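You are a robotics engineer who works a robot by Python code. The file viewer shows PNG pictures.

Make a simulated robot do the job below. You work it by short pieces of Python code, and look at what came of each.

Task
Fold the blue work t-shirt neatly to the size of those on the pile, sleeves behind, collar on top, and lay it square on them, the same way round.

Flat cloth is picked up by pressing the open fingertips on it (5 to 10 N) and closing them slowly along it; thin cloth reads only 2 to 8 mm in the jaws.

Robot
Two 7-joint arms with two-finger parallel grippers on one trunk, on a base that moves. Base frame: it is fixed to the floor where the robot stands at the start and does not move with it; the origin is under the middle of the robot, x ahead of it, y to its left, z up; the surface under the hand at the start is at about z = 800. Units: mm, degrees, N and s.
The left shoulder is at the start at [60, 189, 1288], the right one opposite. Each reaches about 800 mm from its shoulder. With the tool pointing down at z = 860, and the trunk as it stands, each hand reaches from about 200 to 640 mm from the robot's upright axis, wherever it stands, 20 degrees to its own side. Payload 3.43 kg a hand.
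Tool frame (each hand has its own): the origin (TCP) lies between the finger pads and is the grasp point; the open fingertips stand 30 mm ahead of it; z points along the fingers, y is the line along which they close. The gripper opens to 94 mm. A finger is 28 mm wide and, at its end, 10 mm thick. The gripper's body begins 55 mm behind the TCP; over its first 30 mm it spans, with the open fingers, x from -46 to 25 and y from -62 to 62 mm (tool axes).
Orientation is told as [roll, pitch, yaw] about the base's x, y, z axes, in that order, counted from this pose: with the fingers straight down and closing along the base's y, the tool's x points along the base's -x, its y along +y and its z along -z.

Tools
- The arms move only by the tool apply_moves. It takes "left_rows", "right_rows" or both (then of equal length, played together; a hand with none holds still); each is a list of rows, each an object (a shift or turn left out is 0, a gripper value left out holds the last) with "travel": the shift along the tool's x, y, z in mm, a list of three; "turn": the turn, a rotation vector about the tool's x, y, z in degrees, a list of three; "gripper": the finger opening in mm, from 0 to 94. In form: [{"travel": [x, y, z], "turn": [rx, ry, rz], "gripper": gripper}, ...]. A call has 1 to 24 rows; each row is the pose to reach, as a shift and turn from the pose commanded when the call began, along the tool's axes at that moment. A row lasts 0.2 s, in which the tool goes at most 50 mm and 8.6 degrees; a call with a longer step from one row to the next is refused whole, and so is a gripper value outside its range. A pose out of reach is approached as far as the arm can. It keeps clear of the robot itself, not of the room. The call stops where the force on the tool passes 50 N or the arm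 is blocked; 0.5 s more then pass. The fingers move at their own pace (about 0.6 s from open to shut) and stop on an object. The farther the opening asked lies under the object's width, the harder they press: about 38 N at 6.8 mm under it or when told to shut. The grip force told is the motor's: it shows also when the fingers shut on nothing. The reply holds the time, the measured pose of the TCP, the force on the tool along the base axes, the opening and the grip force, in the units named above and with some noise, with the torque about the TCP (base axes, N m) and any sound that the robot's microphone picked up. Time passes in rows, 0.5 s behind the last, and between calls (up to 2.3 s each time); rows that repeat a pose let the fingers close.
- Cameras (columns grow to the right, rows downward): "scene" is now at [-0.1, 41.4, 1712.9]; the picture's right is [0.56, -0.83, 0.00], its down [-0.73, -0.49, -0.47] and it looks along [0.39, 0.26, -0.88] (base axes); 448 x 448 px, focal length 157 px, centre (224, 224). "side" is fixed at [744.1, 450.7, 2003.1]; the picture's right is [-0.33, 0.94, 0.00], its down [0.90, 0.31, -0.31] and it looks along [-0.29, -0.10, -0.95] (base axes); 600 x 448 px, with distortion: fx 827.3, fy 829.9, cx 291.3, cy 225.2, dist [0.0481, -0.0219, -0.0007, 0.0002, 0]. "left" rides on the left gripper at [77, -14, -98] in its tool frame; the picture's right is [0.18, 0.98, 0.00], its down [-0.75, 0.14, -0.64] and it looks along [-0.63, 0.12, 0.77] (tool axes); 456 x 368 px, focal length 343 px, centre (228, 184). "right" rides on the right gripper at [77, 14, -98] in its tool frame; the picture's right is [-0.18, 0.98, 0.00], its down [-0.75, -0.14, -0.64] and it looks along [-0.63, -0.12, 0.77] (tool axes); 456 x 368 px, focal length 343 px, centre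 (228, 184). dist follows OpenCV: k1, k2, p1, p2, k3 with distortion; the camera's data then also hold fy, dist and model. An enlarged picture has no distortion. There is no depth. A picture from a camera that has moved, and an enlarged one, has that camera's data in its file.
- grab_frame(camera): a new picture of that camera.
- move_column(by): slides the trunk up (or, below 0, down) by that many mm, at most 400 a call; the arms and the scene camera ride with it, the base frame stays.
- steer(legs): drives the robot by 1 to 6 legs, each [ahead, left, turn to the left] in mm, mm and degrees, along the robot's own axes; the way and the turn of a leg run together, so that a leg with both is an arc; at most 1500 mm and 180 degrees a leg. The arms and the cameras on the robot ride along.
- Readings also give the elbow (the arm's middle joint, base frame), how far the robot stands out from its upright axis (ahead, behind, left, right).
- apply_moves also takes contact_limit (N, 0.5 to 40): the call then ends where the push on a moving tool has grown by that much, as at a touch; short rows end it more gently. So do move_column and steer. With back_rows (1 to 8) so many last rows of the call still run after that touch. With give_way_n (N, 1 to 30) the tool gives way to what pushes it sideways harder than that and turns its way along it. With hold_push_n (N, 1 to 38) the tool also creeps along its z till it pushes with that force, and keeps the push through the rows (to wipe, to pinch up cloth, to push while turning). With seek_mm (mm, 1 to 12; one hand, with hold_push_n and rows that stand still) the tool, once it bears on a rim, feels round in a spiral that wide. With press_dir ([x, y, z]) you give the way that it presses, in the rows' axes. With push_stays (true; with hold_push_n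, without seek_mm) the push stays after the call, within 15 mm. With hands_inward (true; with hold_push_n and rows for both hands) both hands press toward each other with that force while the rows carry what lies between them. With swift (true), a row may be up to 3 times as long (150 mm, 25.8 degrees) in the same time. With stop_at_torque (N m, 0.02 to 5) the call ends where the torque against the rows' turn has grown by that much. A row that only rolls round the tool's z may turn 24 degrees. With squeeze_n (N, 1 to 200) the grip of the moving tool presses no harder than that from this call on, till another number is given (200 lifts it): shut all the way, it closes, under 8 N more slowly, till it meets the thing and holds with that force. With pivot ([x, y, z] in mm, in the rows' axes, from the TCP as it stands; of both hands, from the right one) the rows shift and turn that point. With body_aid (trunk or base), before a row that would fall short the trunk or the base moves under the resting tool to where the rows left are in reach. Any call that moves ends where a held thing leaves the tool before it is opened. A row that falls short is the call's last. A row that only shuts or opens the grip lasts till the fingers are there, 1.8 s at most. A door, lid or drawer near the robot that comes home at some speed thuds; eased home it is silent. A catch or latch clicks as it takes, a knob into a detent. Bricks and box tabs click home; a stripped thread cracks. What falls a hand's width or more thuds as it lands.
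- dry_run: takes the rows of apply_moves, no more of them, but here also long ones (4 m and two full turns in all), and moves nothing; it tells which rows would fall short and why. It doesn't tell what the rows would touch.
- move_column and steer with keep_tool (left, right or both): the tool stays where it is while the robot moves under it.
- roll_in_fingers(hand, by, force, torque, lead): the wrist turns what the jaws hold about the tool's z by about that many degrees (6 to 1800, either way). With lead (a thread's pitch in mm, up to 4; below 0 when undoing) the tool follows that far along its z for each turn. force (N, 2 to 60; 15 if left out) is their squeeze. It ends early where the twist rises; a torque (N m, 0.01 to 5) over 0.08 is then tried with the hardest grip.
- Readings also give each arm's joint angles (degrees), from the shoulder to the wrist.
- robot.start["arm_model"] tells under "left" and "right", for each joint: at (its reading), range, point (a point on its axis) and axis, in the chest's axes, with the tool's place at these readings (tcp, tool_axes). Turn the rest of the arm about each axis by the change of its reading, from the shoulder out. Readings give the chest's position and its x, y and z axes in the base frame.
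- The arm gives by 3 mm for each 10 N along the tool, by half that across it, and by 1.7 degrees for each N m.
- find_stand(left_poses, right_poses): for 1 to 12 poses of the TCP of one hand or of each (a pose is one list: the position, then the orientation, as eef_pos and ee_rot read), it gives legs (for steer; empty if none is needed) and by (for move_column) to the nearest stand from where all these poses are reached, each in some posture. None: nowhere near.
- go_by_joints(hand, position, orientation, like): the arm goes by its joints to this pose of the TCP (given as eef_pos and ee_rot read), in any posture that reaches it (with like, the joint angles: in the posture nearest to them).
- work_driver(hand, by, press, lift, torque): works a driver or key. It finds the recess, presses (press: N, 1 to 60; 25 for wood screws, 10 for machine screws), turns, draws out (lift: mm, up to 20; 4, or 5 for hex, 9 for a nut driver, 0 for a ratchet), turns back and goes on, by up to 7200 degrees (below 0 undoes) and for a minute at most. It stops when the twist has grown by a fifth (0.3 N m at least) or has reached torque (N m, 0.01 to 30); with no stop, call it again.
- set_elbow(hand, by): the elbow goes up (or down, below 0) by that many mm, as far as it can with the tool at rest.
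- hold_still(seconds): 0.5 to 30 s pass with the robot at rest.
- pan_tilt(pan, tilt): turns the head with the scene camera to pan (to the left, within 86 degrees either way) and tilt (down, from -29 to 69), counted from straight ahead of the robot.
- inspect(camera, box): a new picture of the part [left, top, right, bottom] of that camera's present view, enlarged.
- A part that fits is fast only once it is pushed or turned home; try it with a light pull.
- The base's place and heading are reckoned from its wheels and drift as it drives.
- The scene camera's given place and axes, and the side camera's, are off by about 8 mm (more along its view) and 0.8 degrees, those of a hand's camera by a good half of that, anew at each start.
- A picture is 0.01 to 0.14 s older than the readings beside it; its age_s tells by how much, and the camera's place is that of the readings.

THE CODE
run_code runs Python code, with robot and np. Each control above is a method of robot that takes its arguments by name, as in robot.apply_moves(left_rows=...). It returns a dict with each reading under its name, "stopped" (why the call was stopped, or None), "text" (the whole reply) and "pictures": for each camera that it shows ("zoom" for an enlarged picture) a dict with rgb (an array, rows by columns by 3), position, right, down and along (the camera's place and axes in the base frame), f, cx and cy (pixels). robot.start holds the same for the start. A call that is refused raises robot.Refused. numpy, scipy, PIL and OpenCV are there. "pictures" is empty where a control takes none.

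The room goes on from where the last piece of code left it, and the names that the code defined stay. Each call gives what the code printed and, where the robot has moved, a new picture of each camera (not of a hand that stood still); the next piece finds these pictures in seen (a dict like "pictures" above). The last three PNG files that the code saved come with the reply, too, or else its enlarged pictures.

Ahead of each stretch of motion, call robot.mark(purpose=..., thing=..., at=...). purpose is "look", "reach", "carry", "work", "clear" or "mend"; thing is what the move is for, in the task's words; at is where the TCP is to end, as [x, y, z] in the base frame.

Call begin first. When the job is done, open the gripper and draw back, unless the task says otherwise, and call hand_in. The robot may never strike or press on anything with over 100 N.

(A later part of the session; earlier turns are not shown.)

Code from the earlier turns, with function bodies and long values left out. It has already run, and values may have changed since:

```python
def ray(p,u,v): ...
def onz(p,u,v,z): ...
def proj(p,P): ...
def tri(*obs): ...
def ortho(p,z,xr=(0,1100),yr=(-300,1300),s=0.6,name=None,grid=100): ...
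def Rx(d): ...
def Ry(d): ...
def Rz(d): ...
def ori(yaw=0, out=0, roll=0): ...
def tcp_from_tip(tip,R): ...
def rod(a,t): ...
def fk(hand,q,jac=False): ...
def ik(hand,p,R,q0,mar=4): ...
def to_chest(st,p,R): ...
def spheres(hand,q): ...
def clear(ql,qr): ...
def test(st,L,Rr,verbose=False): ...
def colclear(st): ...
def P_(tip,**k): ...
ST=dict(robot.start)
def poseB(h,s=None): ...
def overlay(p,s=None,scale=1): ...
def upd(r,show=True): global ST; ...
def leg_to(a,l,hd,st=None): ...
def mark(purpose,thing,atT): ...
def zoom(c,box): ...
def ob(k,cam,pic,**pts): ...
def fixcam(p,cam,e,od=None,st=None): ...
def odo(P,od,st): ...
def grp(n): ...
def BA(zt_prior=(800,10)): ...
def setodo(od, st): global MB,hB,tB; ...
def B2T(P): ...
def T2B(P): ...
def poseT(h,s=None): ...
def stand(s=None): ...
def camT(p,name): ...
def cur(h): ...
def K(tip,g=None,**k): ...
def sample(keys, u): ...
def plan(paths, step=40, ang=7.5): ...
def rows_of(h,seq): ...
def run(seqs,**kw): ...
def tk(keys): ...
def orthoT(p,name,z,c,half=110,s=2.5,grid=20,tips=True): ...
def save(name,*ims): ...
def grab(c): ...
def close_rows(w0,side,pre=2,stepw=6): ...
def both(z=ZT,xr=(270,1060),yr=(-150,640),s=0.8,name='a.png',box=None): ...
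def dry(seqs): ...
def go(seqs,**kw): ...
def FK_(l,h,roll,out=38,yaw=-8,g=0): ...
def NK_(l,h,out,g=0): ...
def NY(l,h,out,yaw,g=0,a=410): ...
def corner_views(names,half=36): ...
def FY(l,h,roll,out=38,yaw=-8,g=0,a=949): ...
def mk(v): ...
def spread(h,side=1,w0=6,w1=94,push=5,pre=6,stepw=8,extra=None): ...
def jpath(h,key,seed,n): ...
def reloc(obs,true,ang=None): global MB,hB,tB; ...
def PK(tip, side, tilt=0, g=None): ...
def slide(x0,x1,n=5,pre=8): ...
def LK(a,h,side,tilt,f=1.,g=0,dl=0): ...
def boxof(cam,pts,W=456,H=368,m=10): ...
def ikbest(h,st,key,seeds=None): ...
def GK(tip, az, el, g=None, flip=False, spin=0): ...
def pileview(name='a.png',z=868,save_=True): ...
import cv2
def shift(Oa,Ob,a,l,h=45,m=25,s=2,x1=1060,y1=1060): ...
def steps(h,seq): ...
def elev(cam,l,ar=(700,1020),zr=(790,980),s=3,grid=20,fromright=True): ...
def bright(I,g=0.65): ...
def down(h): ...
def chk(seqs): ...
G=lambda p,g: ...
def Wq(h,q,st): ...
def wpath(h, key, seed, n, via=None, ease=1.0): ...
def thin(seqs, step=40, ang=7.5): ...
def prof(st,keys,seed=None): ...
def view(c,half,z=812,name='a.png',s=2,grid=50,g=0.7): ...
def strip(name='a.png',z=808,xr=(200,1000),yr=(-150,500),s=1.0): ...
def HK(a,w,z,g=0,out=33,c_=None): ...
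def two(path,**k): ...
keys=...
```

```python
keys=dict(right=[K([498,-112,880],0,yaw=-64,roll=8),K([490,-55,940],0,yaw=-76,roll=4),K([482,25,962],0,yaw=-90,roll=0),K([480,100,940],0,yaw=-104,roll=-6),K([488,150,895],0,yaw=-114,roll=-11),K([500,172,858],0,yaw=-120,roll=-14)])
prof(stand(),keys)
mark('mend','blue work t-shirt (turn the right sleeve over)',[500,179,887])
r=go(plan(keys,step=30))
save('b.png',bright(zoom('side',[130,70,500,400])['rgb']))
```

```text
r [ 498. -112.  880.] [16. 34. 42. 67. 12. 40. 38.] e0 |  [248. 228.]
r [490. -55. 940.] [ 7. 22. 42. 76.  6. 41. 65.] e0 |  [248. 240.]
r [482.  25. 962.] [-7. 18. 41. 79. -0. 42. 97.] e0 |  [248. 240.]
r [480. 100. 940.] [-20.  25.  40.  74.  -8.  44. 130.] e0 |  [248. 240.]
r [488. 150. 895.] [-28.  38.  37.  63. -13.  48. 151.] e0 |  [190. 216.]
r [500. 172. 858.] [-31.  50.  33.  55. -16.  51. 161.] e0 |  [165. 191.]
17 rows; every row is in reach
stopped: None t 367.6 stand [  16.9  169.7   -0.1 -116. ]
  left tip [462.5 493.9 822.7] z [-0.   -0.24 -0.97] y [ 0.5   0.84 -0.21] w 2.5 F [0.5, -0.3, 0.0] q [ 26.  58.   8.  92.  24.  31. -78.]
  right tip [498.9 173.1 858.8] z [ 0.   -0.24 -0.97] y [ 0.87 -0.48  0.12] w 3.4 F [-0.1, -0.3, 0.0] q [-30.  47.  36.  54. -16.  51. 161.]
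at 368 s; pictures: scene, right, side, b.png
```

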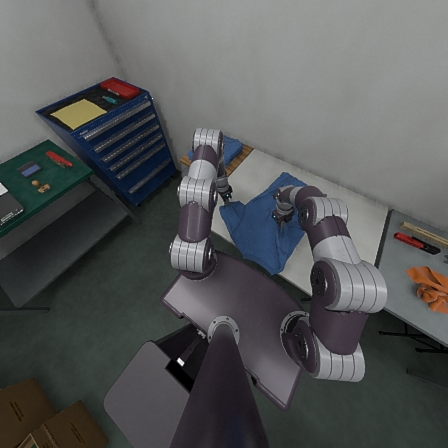

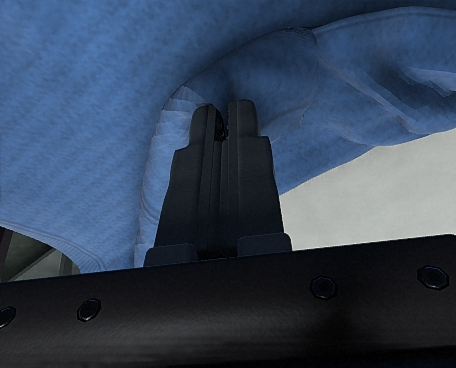

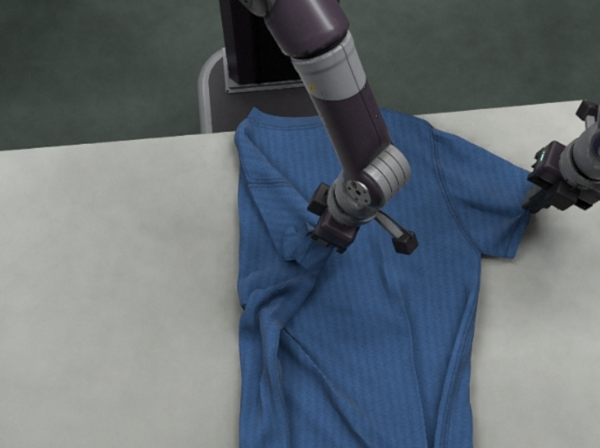

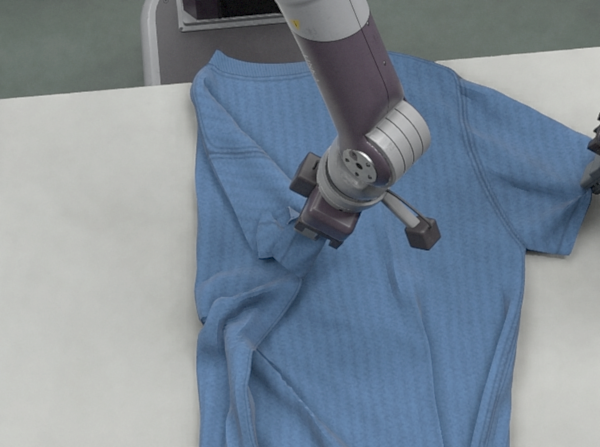

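```python
mark('mend','blue work t-shirt (let the right sleeve lie)',[500,20,975])
o=dict(yaw=-120,roll=-14)
r=go(dict(right=[K([500,173,858],36,**o)]+[(a,b,36) for a,b,g in plan(dict(right=[K([500,176,890],36,**o),K([500,120,935],36,yaw=-105,roll=-6),K([500,10,945],36,yaw=-75,roll=0)]),step=36)['right']]))
strip(s=1.0,yr=(-120,560));z=zoom('side',[180,90,440,440]);save('b.png',orthoT(dict(z,rgb=bright(z['rgb'])),'side',810,(510,130),half=240,s=2,grid=50,tips=False))
```

```text
10 rows; every row is in reach
stopped: None t 370.3 stand [  16.9  169.7   -0.1 -114.9]
  left tip [462.9 493.7 822.6] z [-0.   -0.24 -0.97] y [ 0.5   0.84 -0.21] w 2.5 F [0.6, -0.3, -0.1] q [ 26.  57.  10.  90.  24.  31. -78.]
  right tip [500.7   8.9 944.2] z [ 0.    0.01 -1.  ] y [0.97 0.26 0.01] w 36.4 F [-0.3, -0.1, 0.1] q [-3. 24. 38. 78.  1. 40. 78.]
at 370 s; pictures: scene, right, side, a.png, b.png
```

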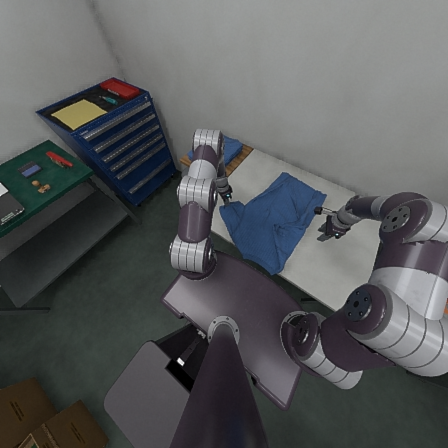

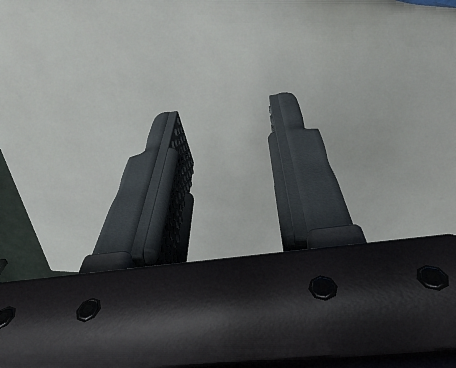

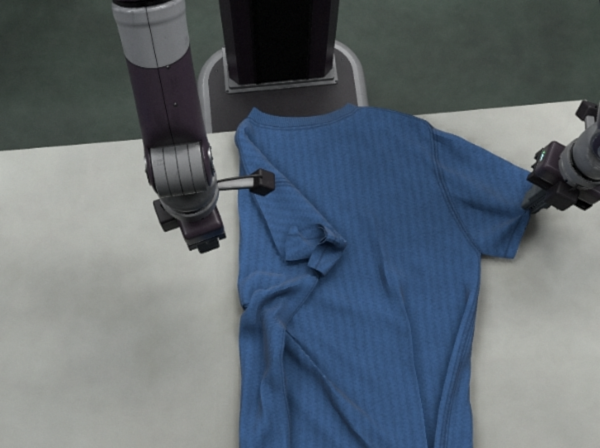

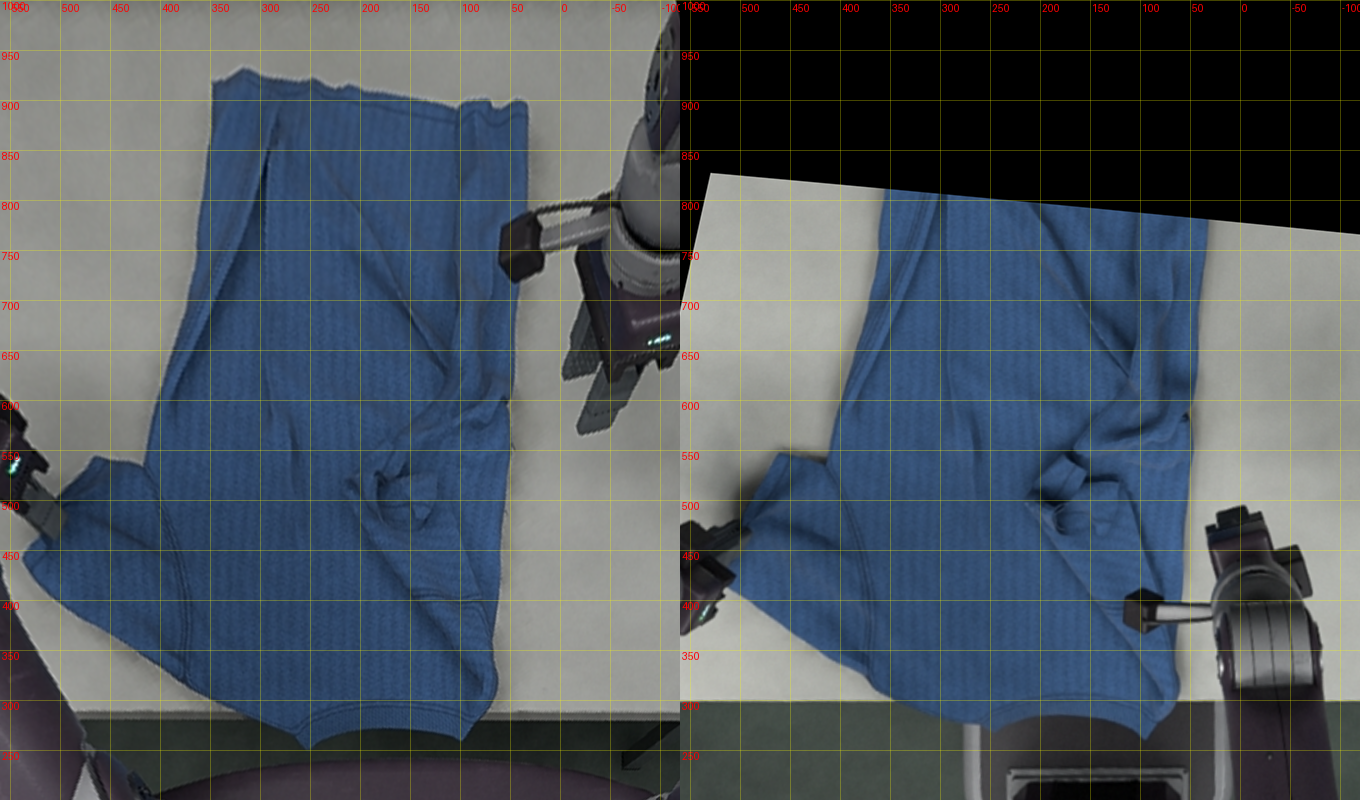

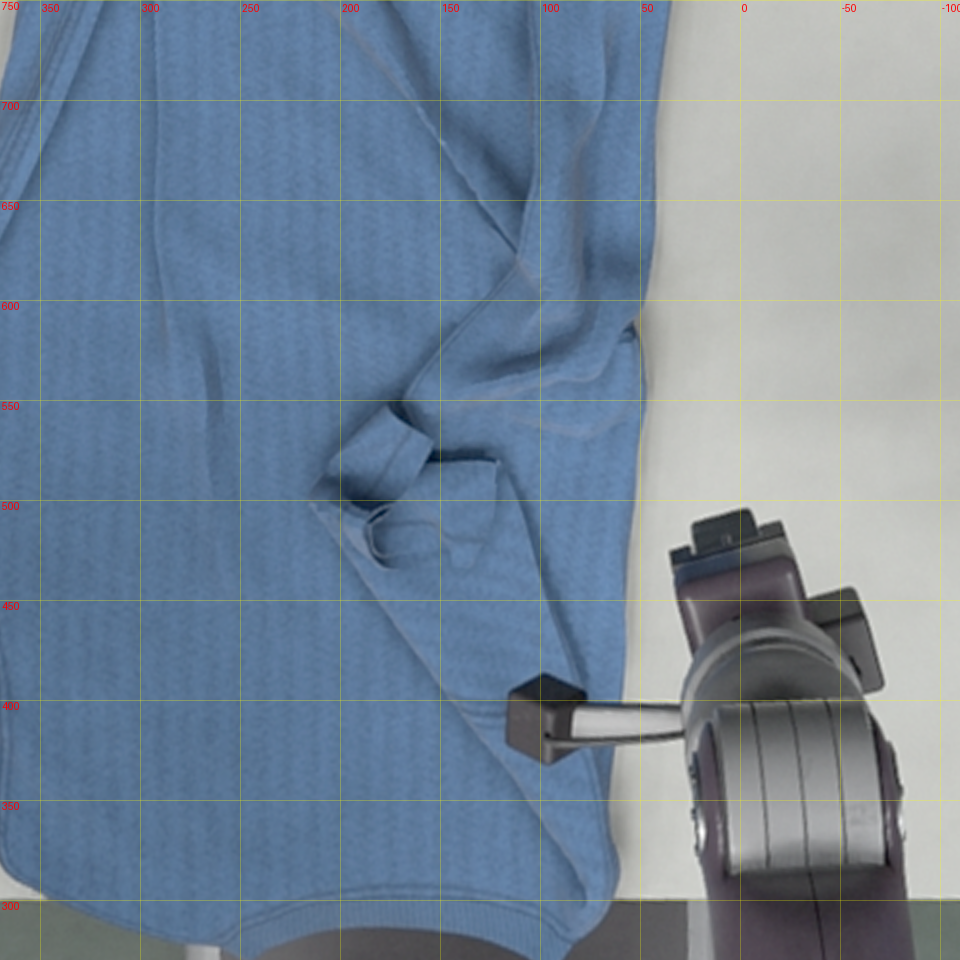

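```python
mark('mend','blue work t-shirt (top corner of the right cuff)',[495,136,890])
r=go(plan(dict(right=[K([497,80,925],32,yaw=5),K([494,136,866],32,yaw=77)]),ang=8.3))
p=grab('right');save('a.png',orthoT(dict(p,rgb=bright(p['rgb'])),'right',818,(495,150),half=70,s=4),bright(p['rgb']))
```

```text
19 rows; every row is in reach
stopped: None t 375.0 stand [  16.9  169.7   -0.1 -115.1]
  left tip [462.8 494.1 822.5] z [-0.   -0.24 -0.97] y [ 0.5   0.84 -0.21] w 2.5 F [0.8, -0.4, 0.0] q [ 26.  57.  10.  90.  24.  31. -78.]
  right tip [493.1 135.9 865. ] z [-0.   -0.01 -1.  ] y [-0.98  0.22  0.  ] w 33.5 F [-0.4, 0.1, 0.2] q [-20.  38.  38.  70.  -1.  35. -56.]
at 375 s; pictures: scene, right, side, a.png
```

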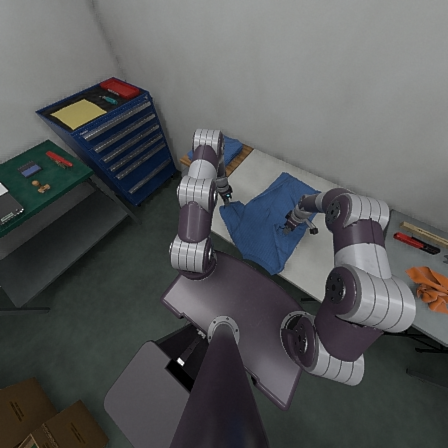

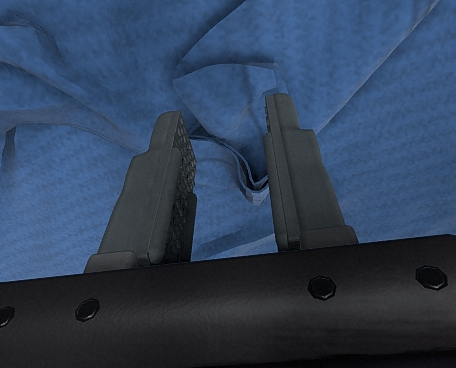

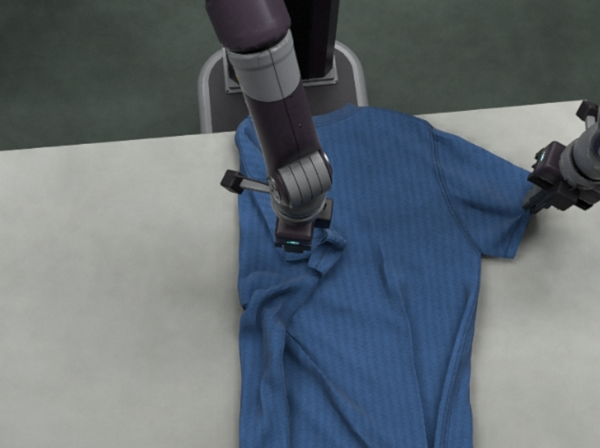

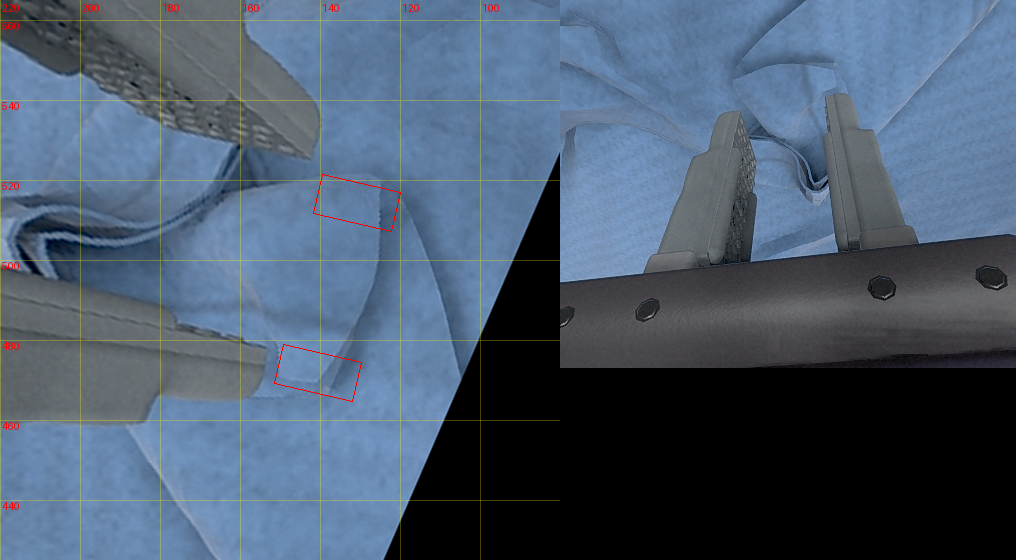

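```python
z=zoom('right',[130,20,370,260]);z2=zoom('side',[280,215,360,290]);sc=grab('scene');uv=proj(camT(sc,'scene'),[495,165,815]);z3=zoom('scene',[uv[0]-22,uv[1]-22,uv[0]+22,uv[1]+22])
def pop(I):
    g=cv2.cvtColor(I,cv2.COLOR_RGB2LAB);g[...,0]=cv2.createCLAHE(3,(3,3)).apply(g[...,0]);return cv2.cvtColor(g,cv2.COLOR_LAB2RGB)
save('a.png',pop(z['rgb']),pop(z2['rgb']),pop(z3['rgb']))
```

```text
at 375 s; pictures: a.png
```

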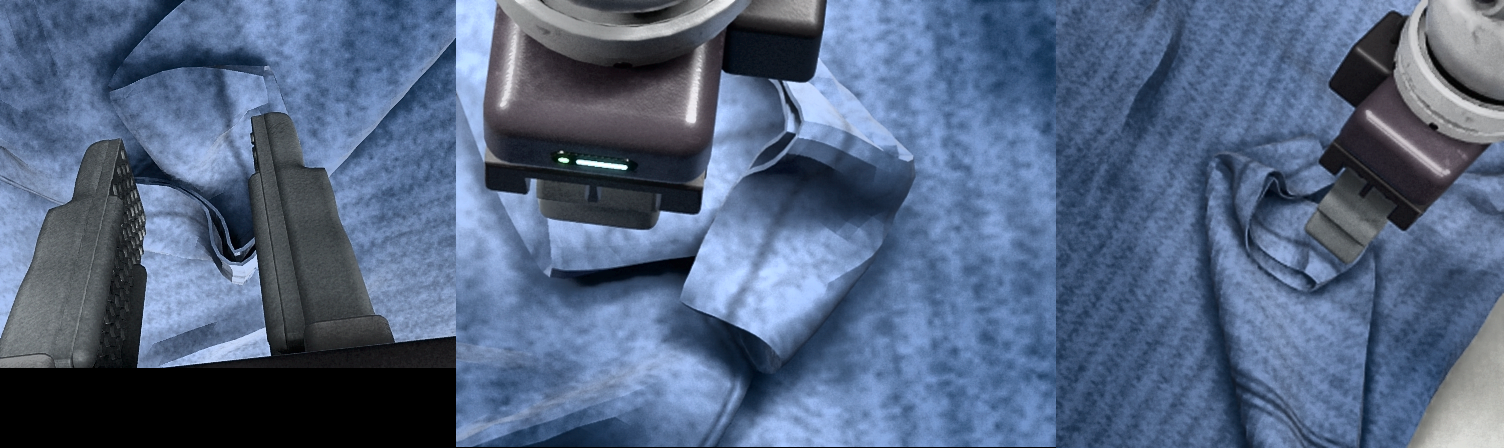

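```python
r=go(plan(dict(right=[K([494,143,816],28,yaw=77)]),step=18))
r=upd(robot.apply_moves(right_rows=close_rows(28,0,pre=6),hold_push_n=3))
mark('mend','blue work t-shirt (right sleeve hung from its corner)',[450,60,1030])
r=go(plan(dict(right=[K([494,140,850],0,yaw=74),K([478,115,925],0,yaw=50),K([452,65,1000],0,yaw=15)]),step=26))
save('b.png',bright(zoom('side',[130,70,500,400])['rgb']));sc=grab('scene');uv=proj(camT(sc,'scene'),[470,80,870]);save('a.png',bright(zoom('scene',[uv[0]-60,uv[1]-60,uv[0]+60,uv[1]+60])['rgb']))
```

```text
3 rows; every row is in reach
stopped: None t 376.2 stand [  16.9  169.7   -0.1 -115.1]
  left tip [462.7 494.1 822.6] z [-0.   -0.24 -0.97] y [ 0.5   0.84 -0.21] w 2.5 F [0.9, -0.1, 0.0] q [ 26.  57.  10.  90.  24.  31. -78.]
  right tip [494.1 142.8 816.2] z [-0.01  0.   -1.  ] y [-0.97  0.22  0.01] w 25.4 F [-0.2, -0.2, 0.6] q [-21.  46.  38.  65.   0.  31. -57.]
stopped: None t 379.8 stand [  16.9  169.7   -0.1 -115.1]
  left tip [462.7 494.1 822.5] z [-0.   -0.24 -0.97] y [ 0.5   0.84 -0.21] w 2.5 F [1.0, -0.1, 0.0] q [ 26.  57.  10.  90.  24.  31. -78.]
  right tip [494.1 143.2 811. ] z [-0.  0. -1.] y [-0.98  0.22  0.  ] w 2.3 F [0.0, -0.1, 3.4] q [-21.  47.  38.  64.   0.  31. -57.]
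11 rows; every row is in reach
stopped: None t 382.5 stand [  16.9  169.7   -0.1 -114.9]
  left tip [462.8 494.  822.6] z [-0.   -0.24 -0.97] y [ 0.5   0.84 -0.21] w 2.5 F [0.4, -0.3, -0.1] q [ 26.  57.  10.  90.  24.  31. -78.]
  right tip [450.   65.2 999.4] z [ 0.01 -0.   -1.  ] y [-0.25  0.97 -0.  ] w 2.3 F [-0.3, 0.0, 0.0] q [-12.  11.  37.  90.   0.  42.  -2.]
at 383 s; pictures: scene, right, side, b.png, a.png
```

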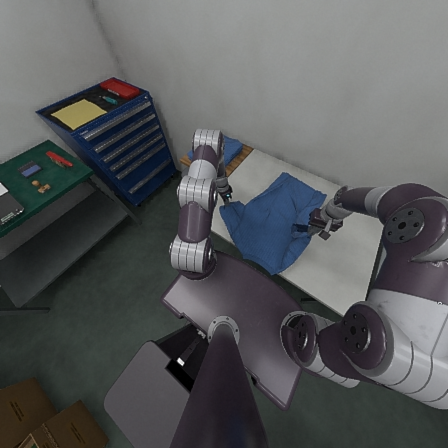

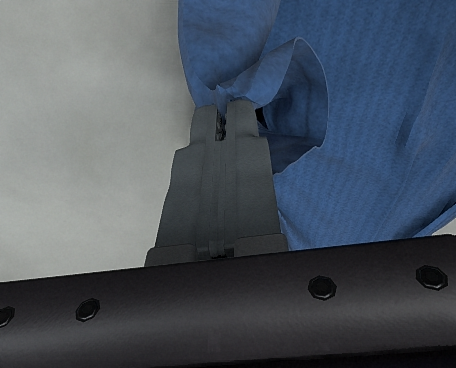

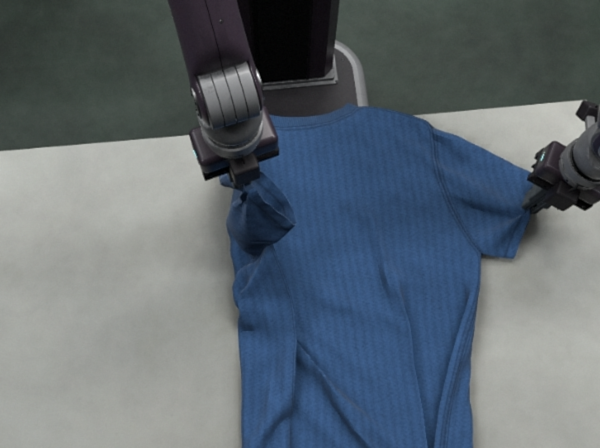

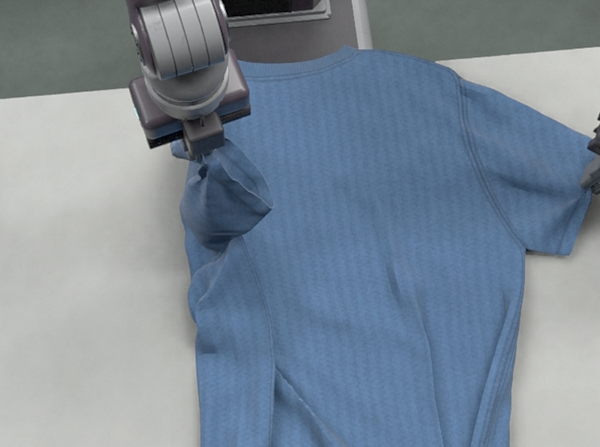

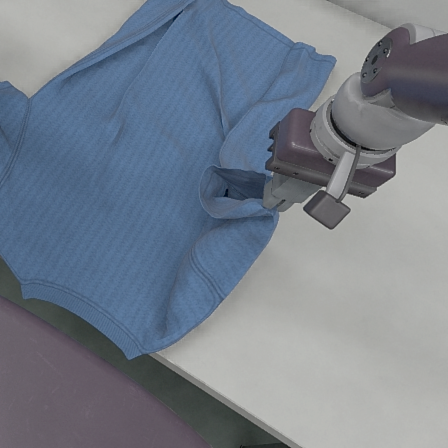

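```python
mark('mend','blue work t-shirt (right sleeve across the back)',[420,226,856])
keys=dict(right=[K([428,5,994],0,yaw=-4),K([416,-28,982],0,yaw=-14),K([414,35,997],0,yaw=-22),K([415,110,975],0,yaw=-27),K([417,172,918],0,yaw=-29),K([420,210,862],0,yaw=-29),K([420,224,828],0,yaw=-29)])
r=go(plan(keys,step=28))
z=zoom('side',[180,90,440,440]);save('b.png',orthoT(dict(z,rgb=bright(z['rgb'])),'side',810,(510,130),half=240,s=2,grid=50,tips=False))
```

```text
20 rows; every row is in reach
stopped: None t 387.4 stand [  16.9  169.7   -0.1 -115. ]
  left tip [462.9 494.2 822.4] z [-0.   -0.24 -0.97] y [ 0.5   0.84 -0.21] w 2.5 F [0.7, -0.2, 0.2] q [ 26.  57.  10.  90.  24.  31. -78.]
  right tip [420.1 224.1 827.6] z [-0.   -0.01 -1.  ] y [ 0.49  0.87 -0.01] w 2.3 F [-0.1, -0.3, 0.3] q [-35.  40.  40.  72.  -0.  28.  65.]
at 387 s; pictures: scene, right, side, b.png
```

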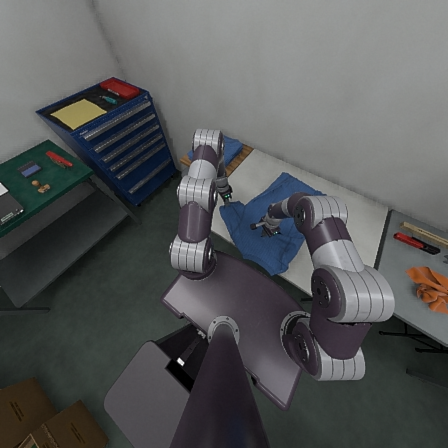

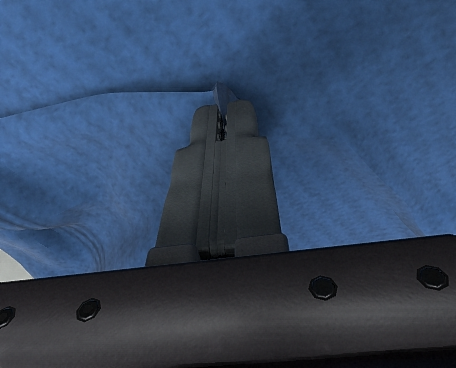

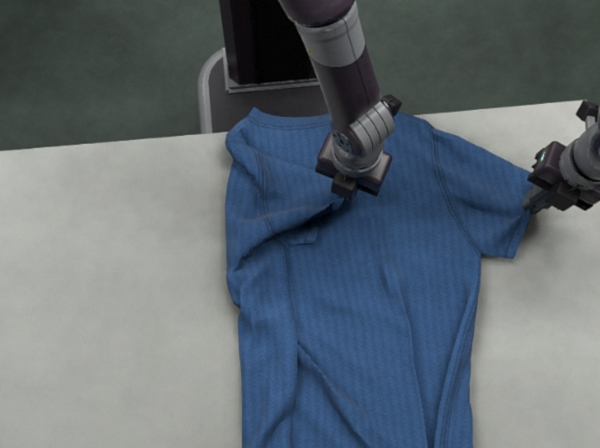

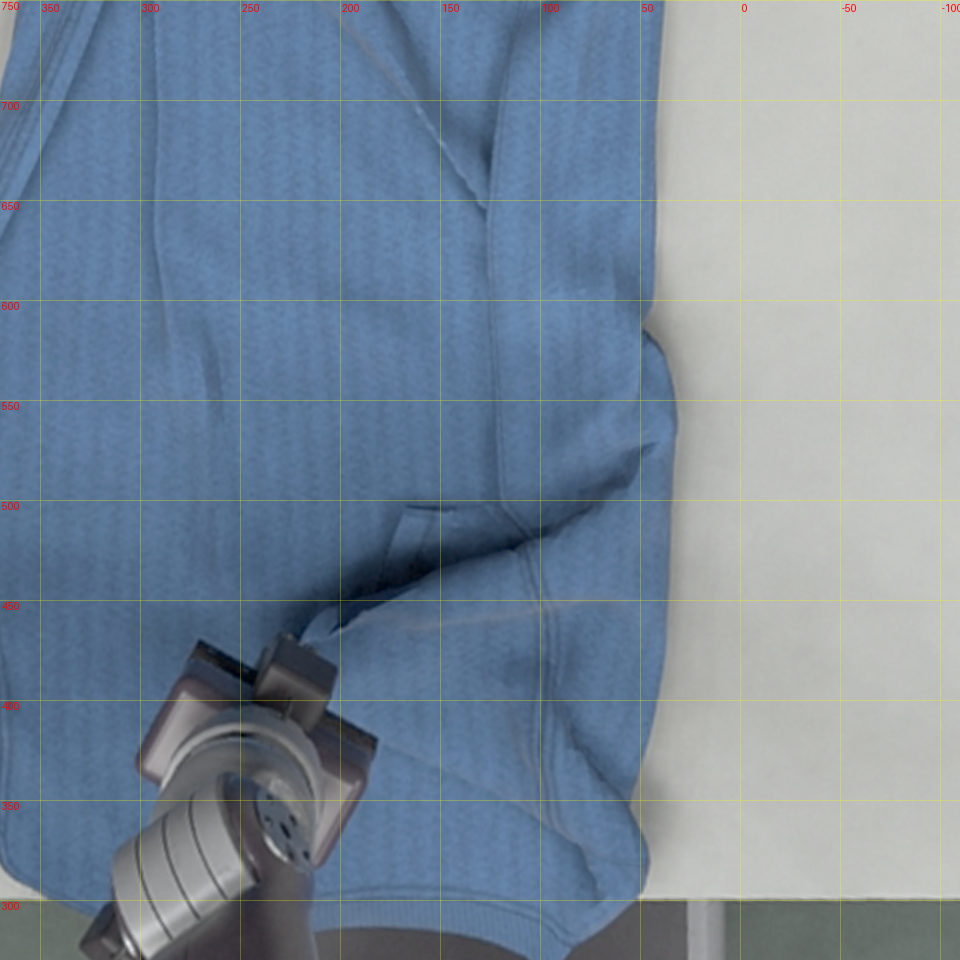

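```python
mark('mend','blue work t-shirt (turn the left sleeve over)',[463,128,852])
R1=[K([420,224,826],24,yaw=-29)]+[(a,b,26) for a,b,g in plan(dict(right=[K([421,224,865],26,yaw=-29),K([450,150,930],30,yaw=-20),K([560,-90,960],34,yaw=-3,out=10)]))['right']]
r=go(dict(right=R1))
keys=dict(left=[K([464,478,878],0,yaw=-26,roll=-12),K([465,425,938],0,yaw=-18,roll=-9),K([465,360,972],0,yaw=-8,roll=-4),K([465,290,978],0,yaw=2,roll=2),K([465,220,952],0,yaw=13,roll=8),K([464,168,900],0,yaw=22,roll=14),K([463,143,855],0,yaw=28,roll=18),K([463,134,826],0,yaw=30,roll=19)])
prof(stand(),keys)
r=go(plan(keys,step=30))
z=zoom('side',[200,90,520,440]);save('b.png',orthoT(dict(z,rgb=bright(z['rgb'])),'side',810,(520,190),half=250,s=2,grid=50,tips=False))
```

```text
12 rows; every row is in reach
stopped: None t 390.3 stand [  16.9  169.7   -0.1 -115. ]
  left tip [462.6 493.9 822.7] z [-0.   -0.24 -0.97] y [ 0.5   0.84 -0.21] w 2.5 F [0.7, -0.1, 0.3] q [ 26.  57.  10.  90.  24.  31. -78.]
  right tip [560.9 -90.6 959.5] z [ 0.18 -0.01 -0.98] y [0.05 1.   0.  ] w 26.3 F [-0.1, 0.4, -0.1] q [ 9. 28. 33. 74.  2. 35. -8.]
l [464. 478. 878.] [ 24.  49.   9.  96.  20.  33. -67.] e0 |  [248. 254.]
l [465. 425. 938.] [ 15.  38.   7. 104.  16.  34. -46.] e0 |  [248. 222.]
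l [465. 360. 972.] [  3.  33.   5. 108.   7.  34. -17.] e0 |  [248. 209.]
l [465. 290. 978.] [-11.  33.   4. 107.  -3.  36.  15.] e0 |  [245. 209.]
l [465. 220. 952.] [-23.  41.   4. 100. -11.  39.  46.] e0 |  [168. 210.]
l [464. 168. 900.] [-32.  52.   3.  89. -17.  44.  68.] e0 |  [119. 213.]
l [463. 143. 855.] [-36.  62.   3.  80. -20.  47.  79.] e0 |  [ 75. 204.]
l [463. 134. 826.] [-38.  68.   3.  75. -20.  48.  83.] e0 |  [ 65. 185.]
21 rows; every row is in reach
stopped: None t 395.6 stand [  16.9  169.7   -0.1 -115. ]
  left tip [463.5 133.6 827.2] z [-0.    0.32 -0.95] y [-0.5   0.82  0.28] w 2.5 F [0.8, 0.2, -0.1] q [-38.  66.   6.  73. -20.  48.  83.]
  right tip [561.1 -92.8 959. ] z [ 0.18 -0.01 -0.98] y [0.05 1.   0.  ] w 26.3 F [-0.2, 0.4, 0.0] q [ 9. 28. 33. 74.  2. 35. -8.]
at 396 s; pictures: scene, right, left, side, b.png
```

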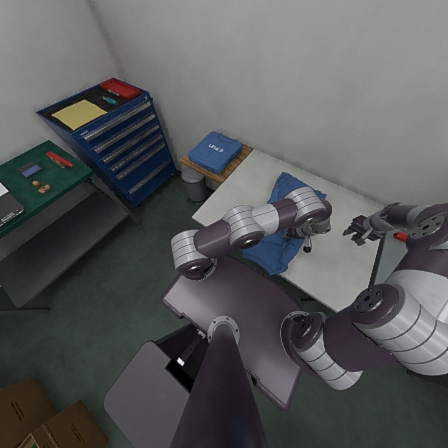

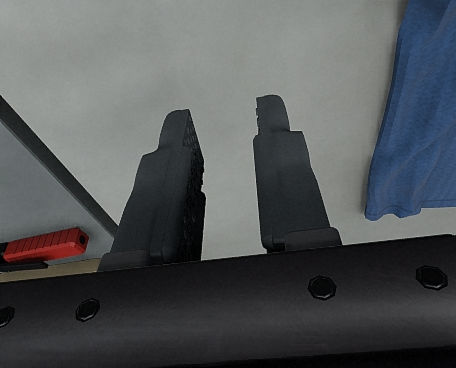

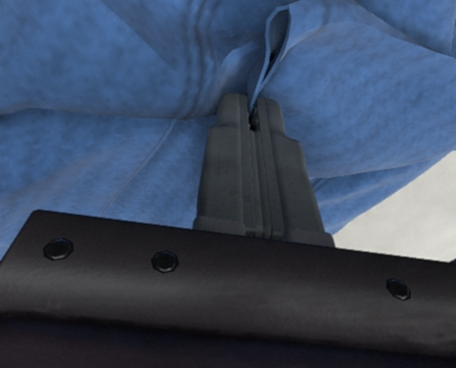

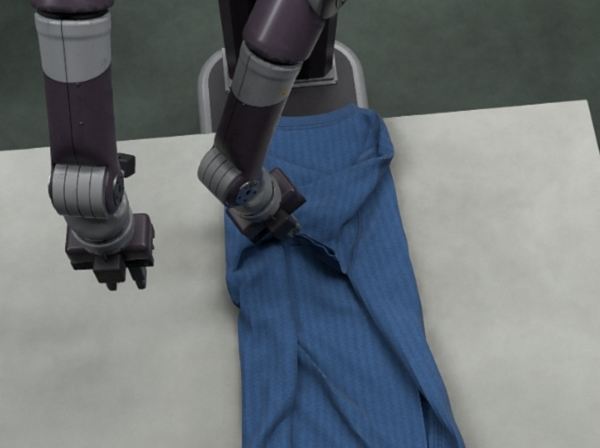

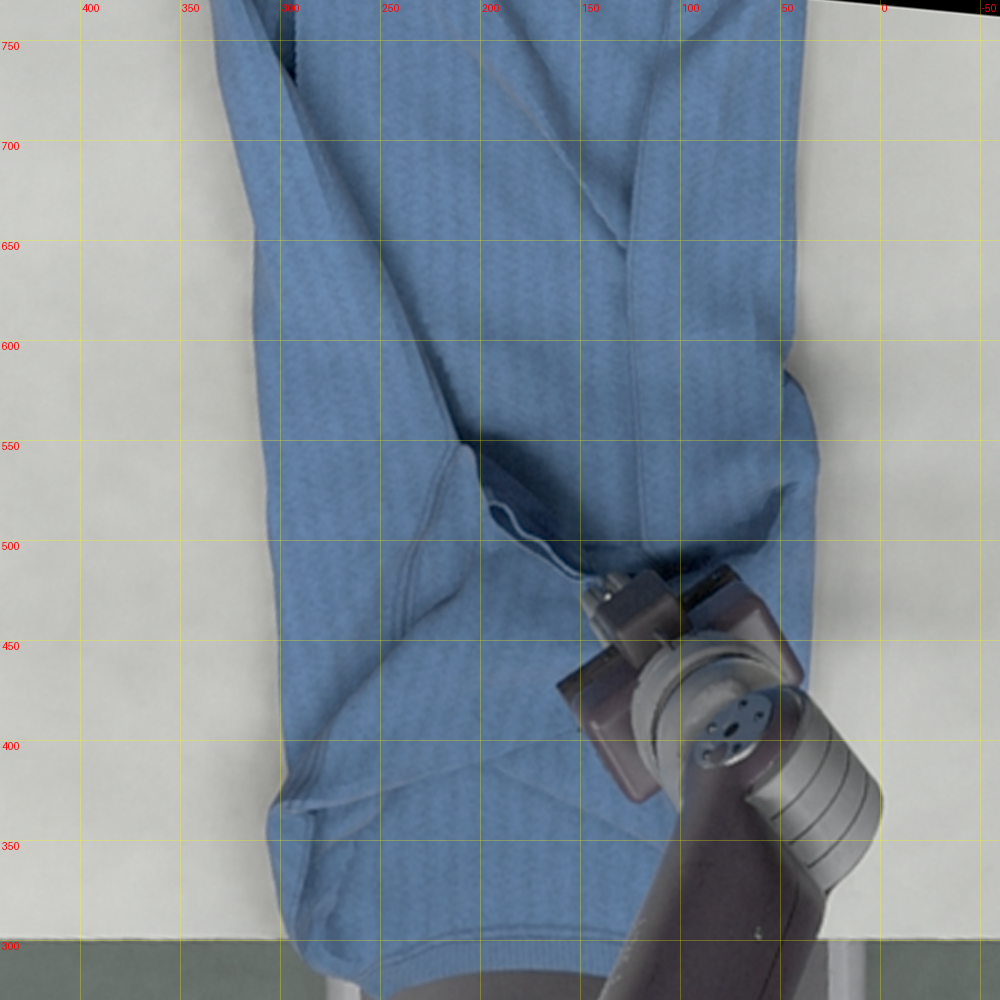

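```python
mark('mend','blue work t-shirt (let go of the left cuff)',[520,400,1000])
o=dict(yaw=30,roll=19);y=ori(**o)[:,1];p0=np.array([463,134,827.])
R1=[K(p0-y*10+[0,0,3],22,**o),K(p0-y*18+[0,0,8],40,**o),K(p0-y*20+[0,-4,35],40,**o)]
r=go(dict(left=R1+plan(dict(left=[K([470,110,895],40,yaw=29,roll=17),K([490,260,955],36,yaw=14,roll=6),K([520,420,970],34,yaw=0,out=4)]))['left']))
strip(s=1.0,yr=(-50,450));z=zoom('side',[200,90,440,330]);save('b.png',orthoT(dict(z,rgb=bright(z['rgb'])),'side',810,(420,175),half=170,s=2.4,grid=50,tips=False),view((420,175),170,z=810,name=None,s=2.4))
```

```text
15 rows; every row is in reach
stopped: None t 399.8 stand [  16.9  169.7   -0.1 -115.1]
  left tip [517.6 421.  968.6] z [ 0.07  0.   -1.  ] y [-0.01  1.    0.  ] w 33.5 F [0.6, -0.1, 0.4] q [ 8. 36.  8. 97.  1. 35. -9.]
  right tip [560.9 -91.4 959.2] z [ 0.18 -0.01 -0.98] y [0.05 1.   0.  ] w 26.3 F [-0.2, 0.2, -0.4] q [ 9. 28. 33. 74.  2. 35. -8.]
at 400 s; pictures: scene, left, side, a.png, b.png
```

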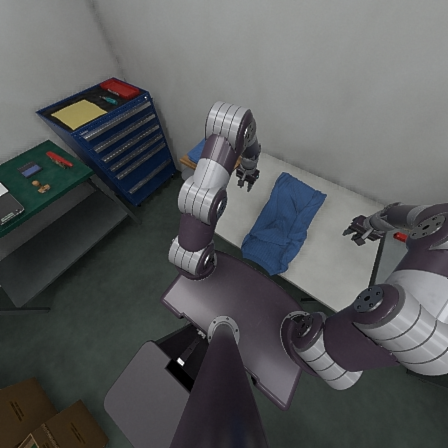

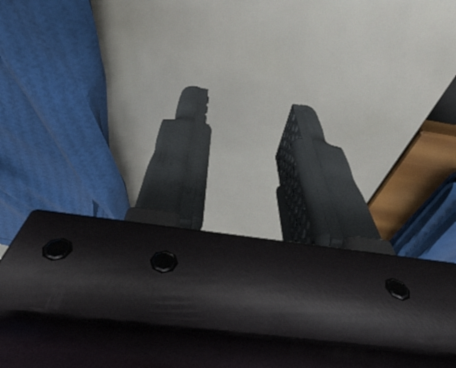

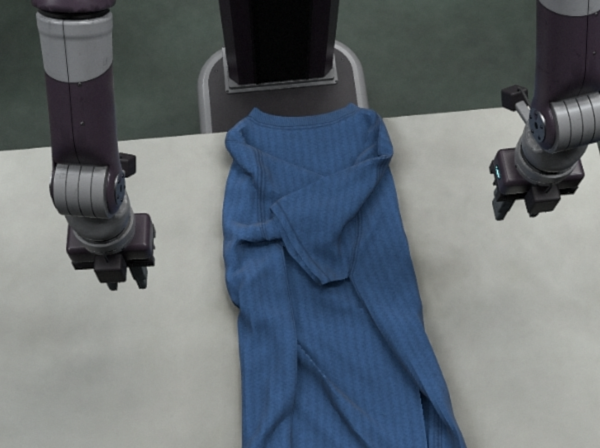

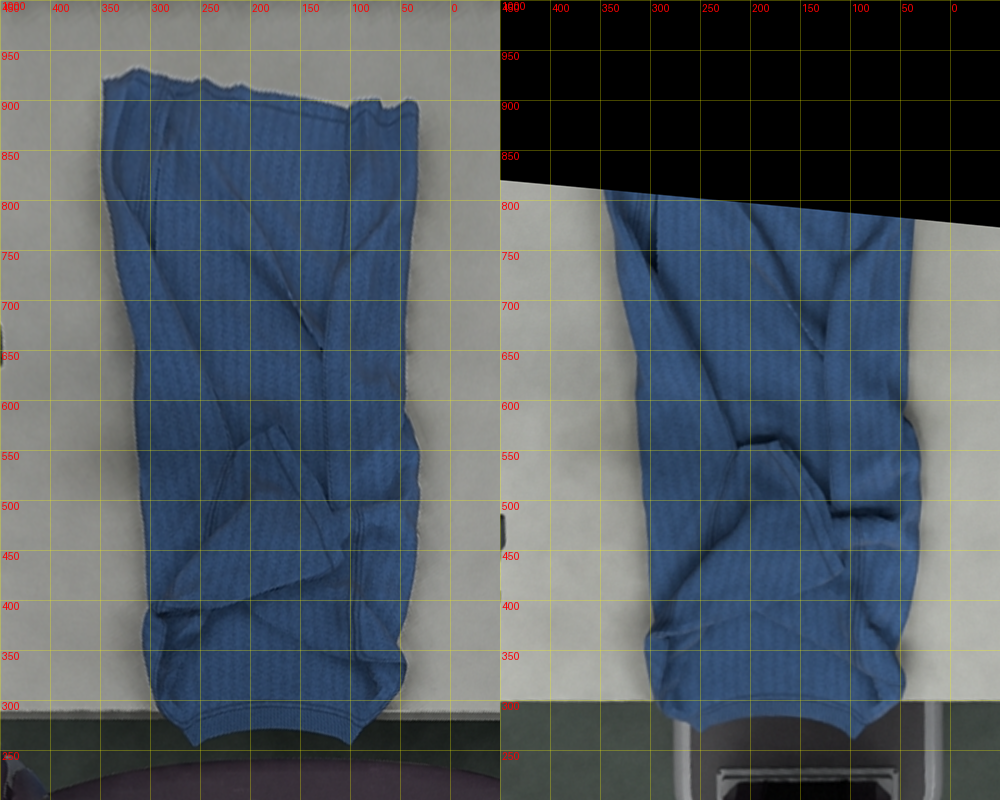

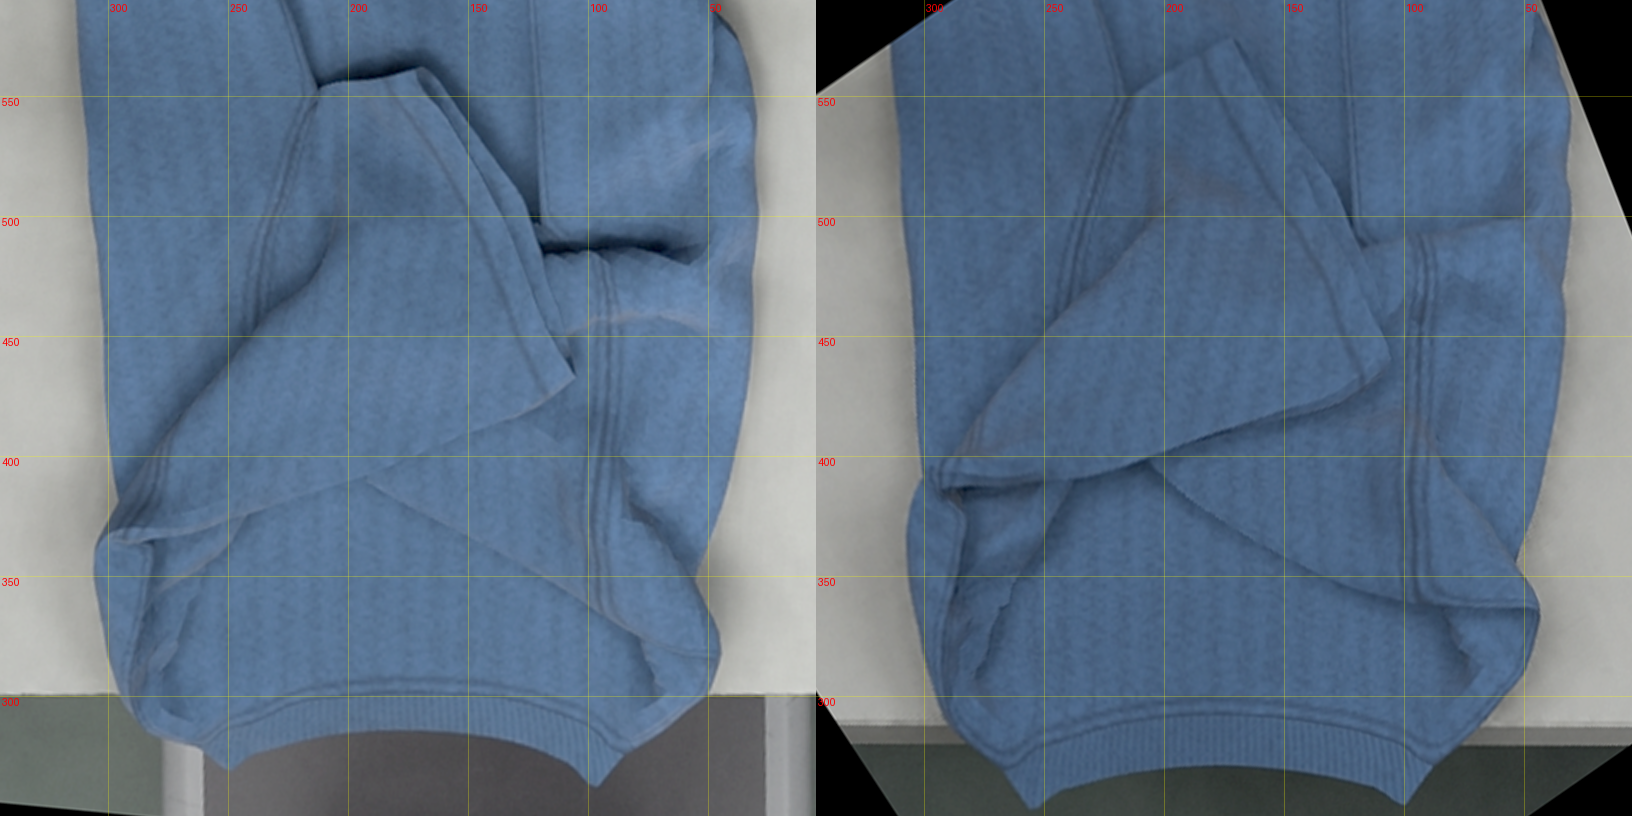

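```python
mark('mend','blue work t-shirt (left shoulder roll)',[386,262,846])
r=go(plan(dict(left=[K([420,310,915],40,yaw=-48),K([386,263,866],40,yaw=-72)])))
p=grab('left');save('a.png',orthoT(dict(p,rgb=bright(p['rgb'])),'left',830,(370,260),half=70,s=4),bright(p['rgb']))
```

```text
11 rows; every row is in reach
stopped: None t 402.6 stand [  16.9  169.7   -0.1 -115.1]
  left tip [384.8 261.9 866.8] z [ 0. -0. -1.] y [0.95 0.31 0.  ] w 39.4 F [0.7, 0.2, 0.4] q [-18.  34.  23. 113.   1.  10. -56.]
  right tip [560.9 -92.  959.1] z [ 0.18 -0.01 -0.98] y [0.05 1.   0.  ] w 26.3 F [0.2, 0.1, -0.4] q [ 9. 28. 33. 74.  2. 35. -8.]
at 403 s; pictures: scene, left, side, a.png
```

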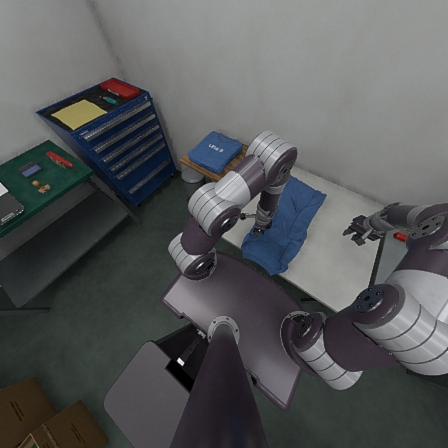

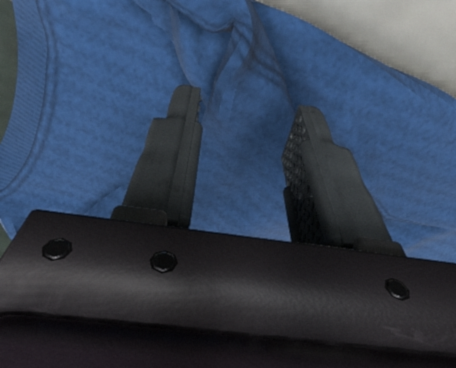

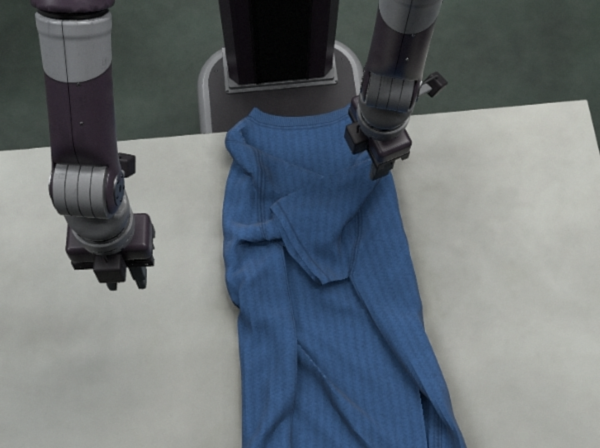

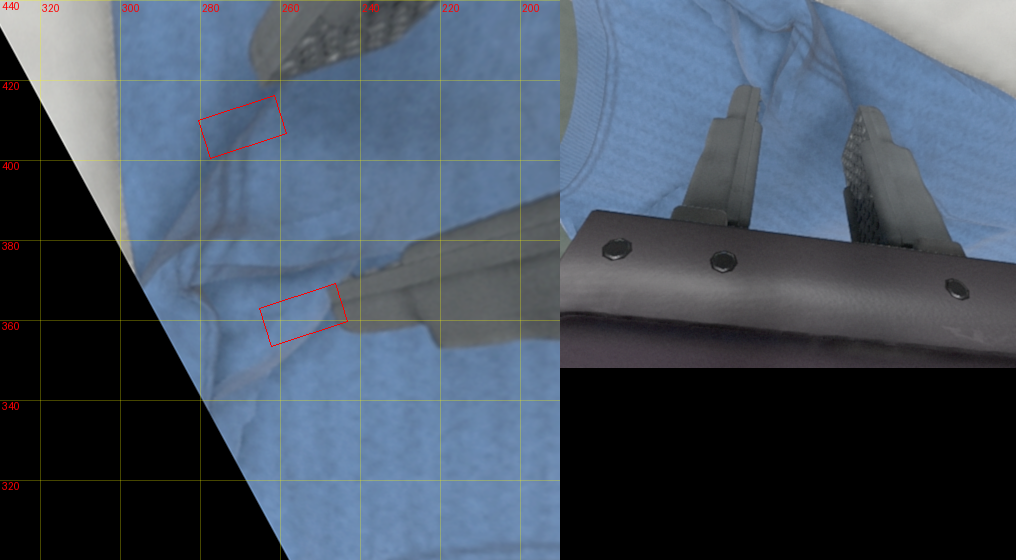

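```python
o=dict(yaw=-72)
S=plan(dict(left=[K([383,262,819],40,**o)]),step=18);S['left']+=[K([383,262,819],26,**o),K([383,262,819],12,**o),K([383,262,819],0,**o),K([383,262,819],0,**o)]
r=go(S)
if ST['left_width']>1:
    r=go(plan(dict(left=[K([376,266,850],0,yaw=-70),K([352,258,868],0,yaw=-64),K([340,236,852],0,yaw=-58),K([342,221,826],0,yaw=-57)]),step=16))
z=zoom('side',[200,90,440,330]);save('b.png',orthoT(dict(z,rgb=bright(z['rgb'])),'side',810,(420,175),half=170,s=2.2,grid=50,tips=False),view((420,175),170,z=810,name=None,s=2.2))
```

```text
7 rows; every row is in reach
stopped: None t 410.1 stand [  16.9  169.7   -0.1 -115.1]
  left tip [384.3 261.9 819.6] z [-0. -0. -1.] y [ 0.95  0.31 -0.01] w 2.9 F [0.4, 0.1, 0.0] q [-18.  41.  26. 108.   2.   5. -56.]
  right tip [561. -92. 959.] z [ 0.18 -0.01 -0.98] y [0.05 1.   0.  ] w 26.3 F [0.0, 0.2, -0.2] q [ 9. 28. 33. 74.  2. 35. -8.]
8 rows; every row is in reach
stopped: None t 412.3 stand [  16.9  169.7   -0.1 -115.1]
  left tip [341.5 221.2 825.5] z [ 0.  0. -1.] y [0.84 0.54 0.  ] w 3.1 F [0.6, 0.4, 0.1] q [-28.  36.  31. 111.  -4.   1. -26.]
  right tip [561.  -92.2 959. ] z [ 0.18 -0.01 -0.98] y [0.05 1.   0.  ] w 26.3 F [0.2, 0.4, -0.1] q [ 9. 28. 33. 74.  2. 35. -8.]
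at 412 s; pictures: scene, left, side, b.png
```

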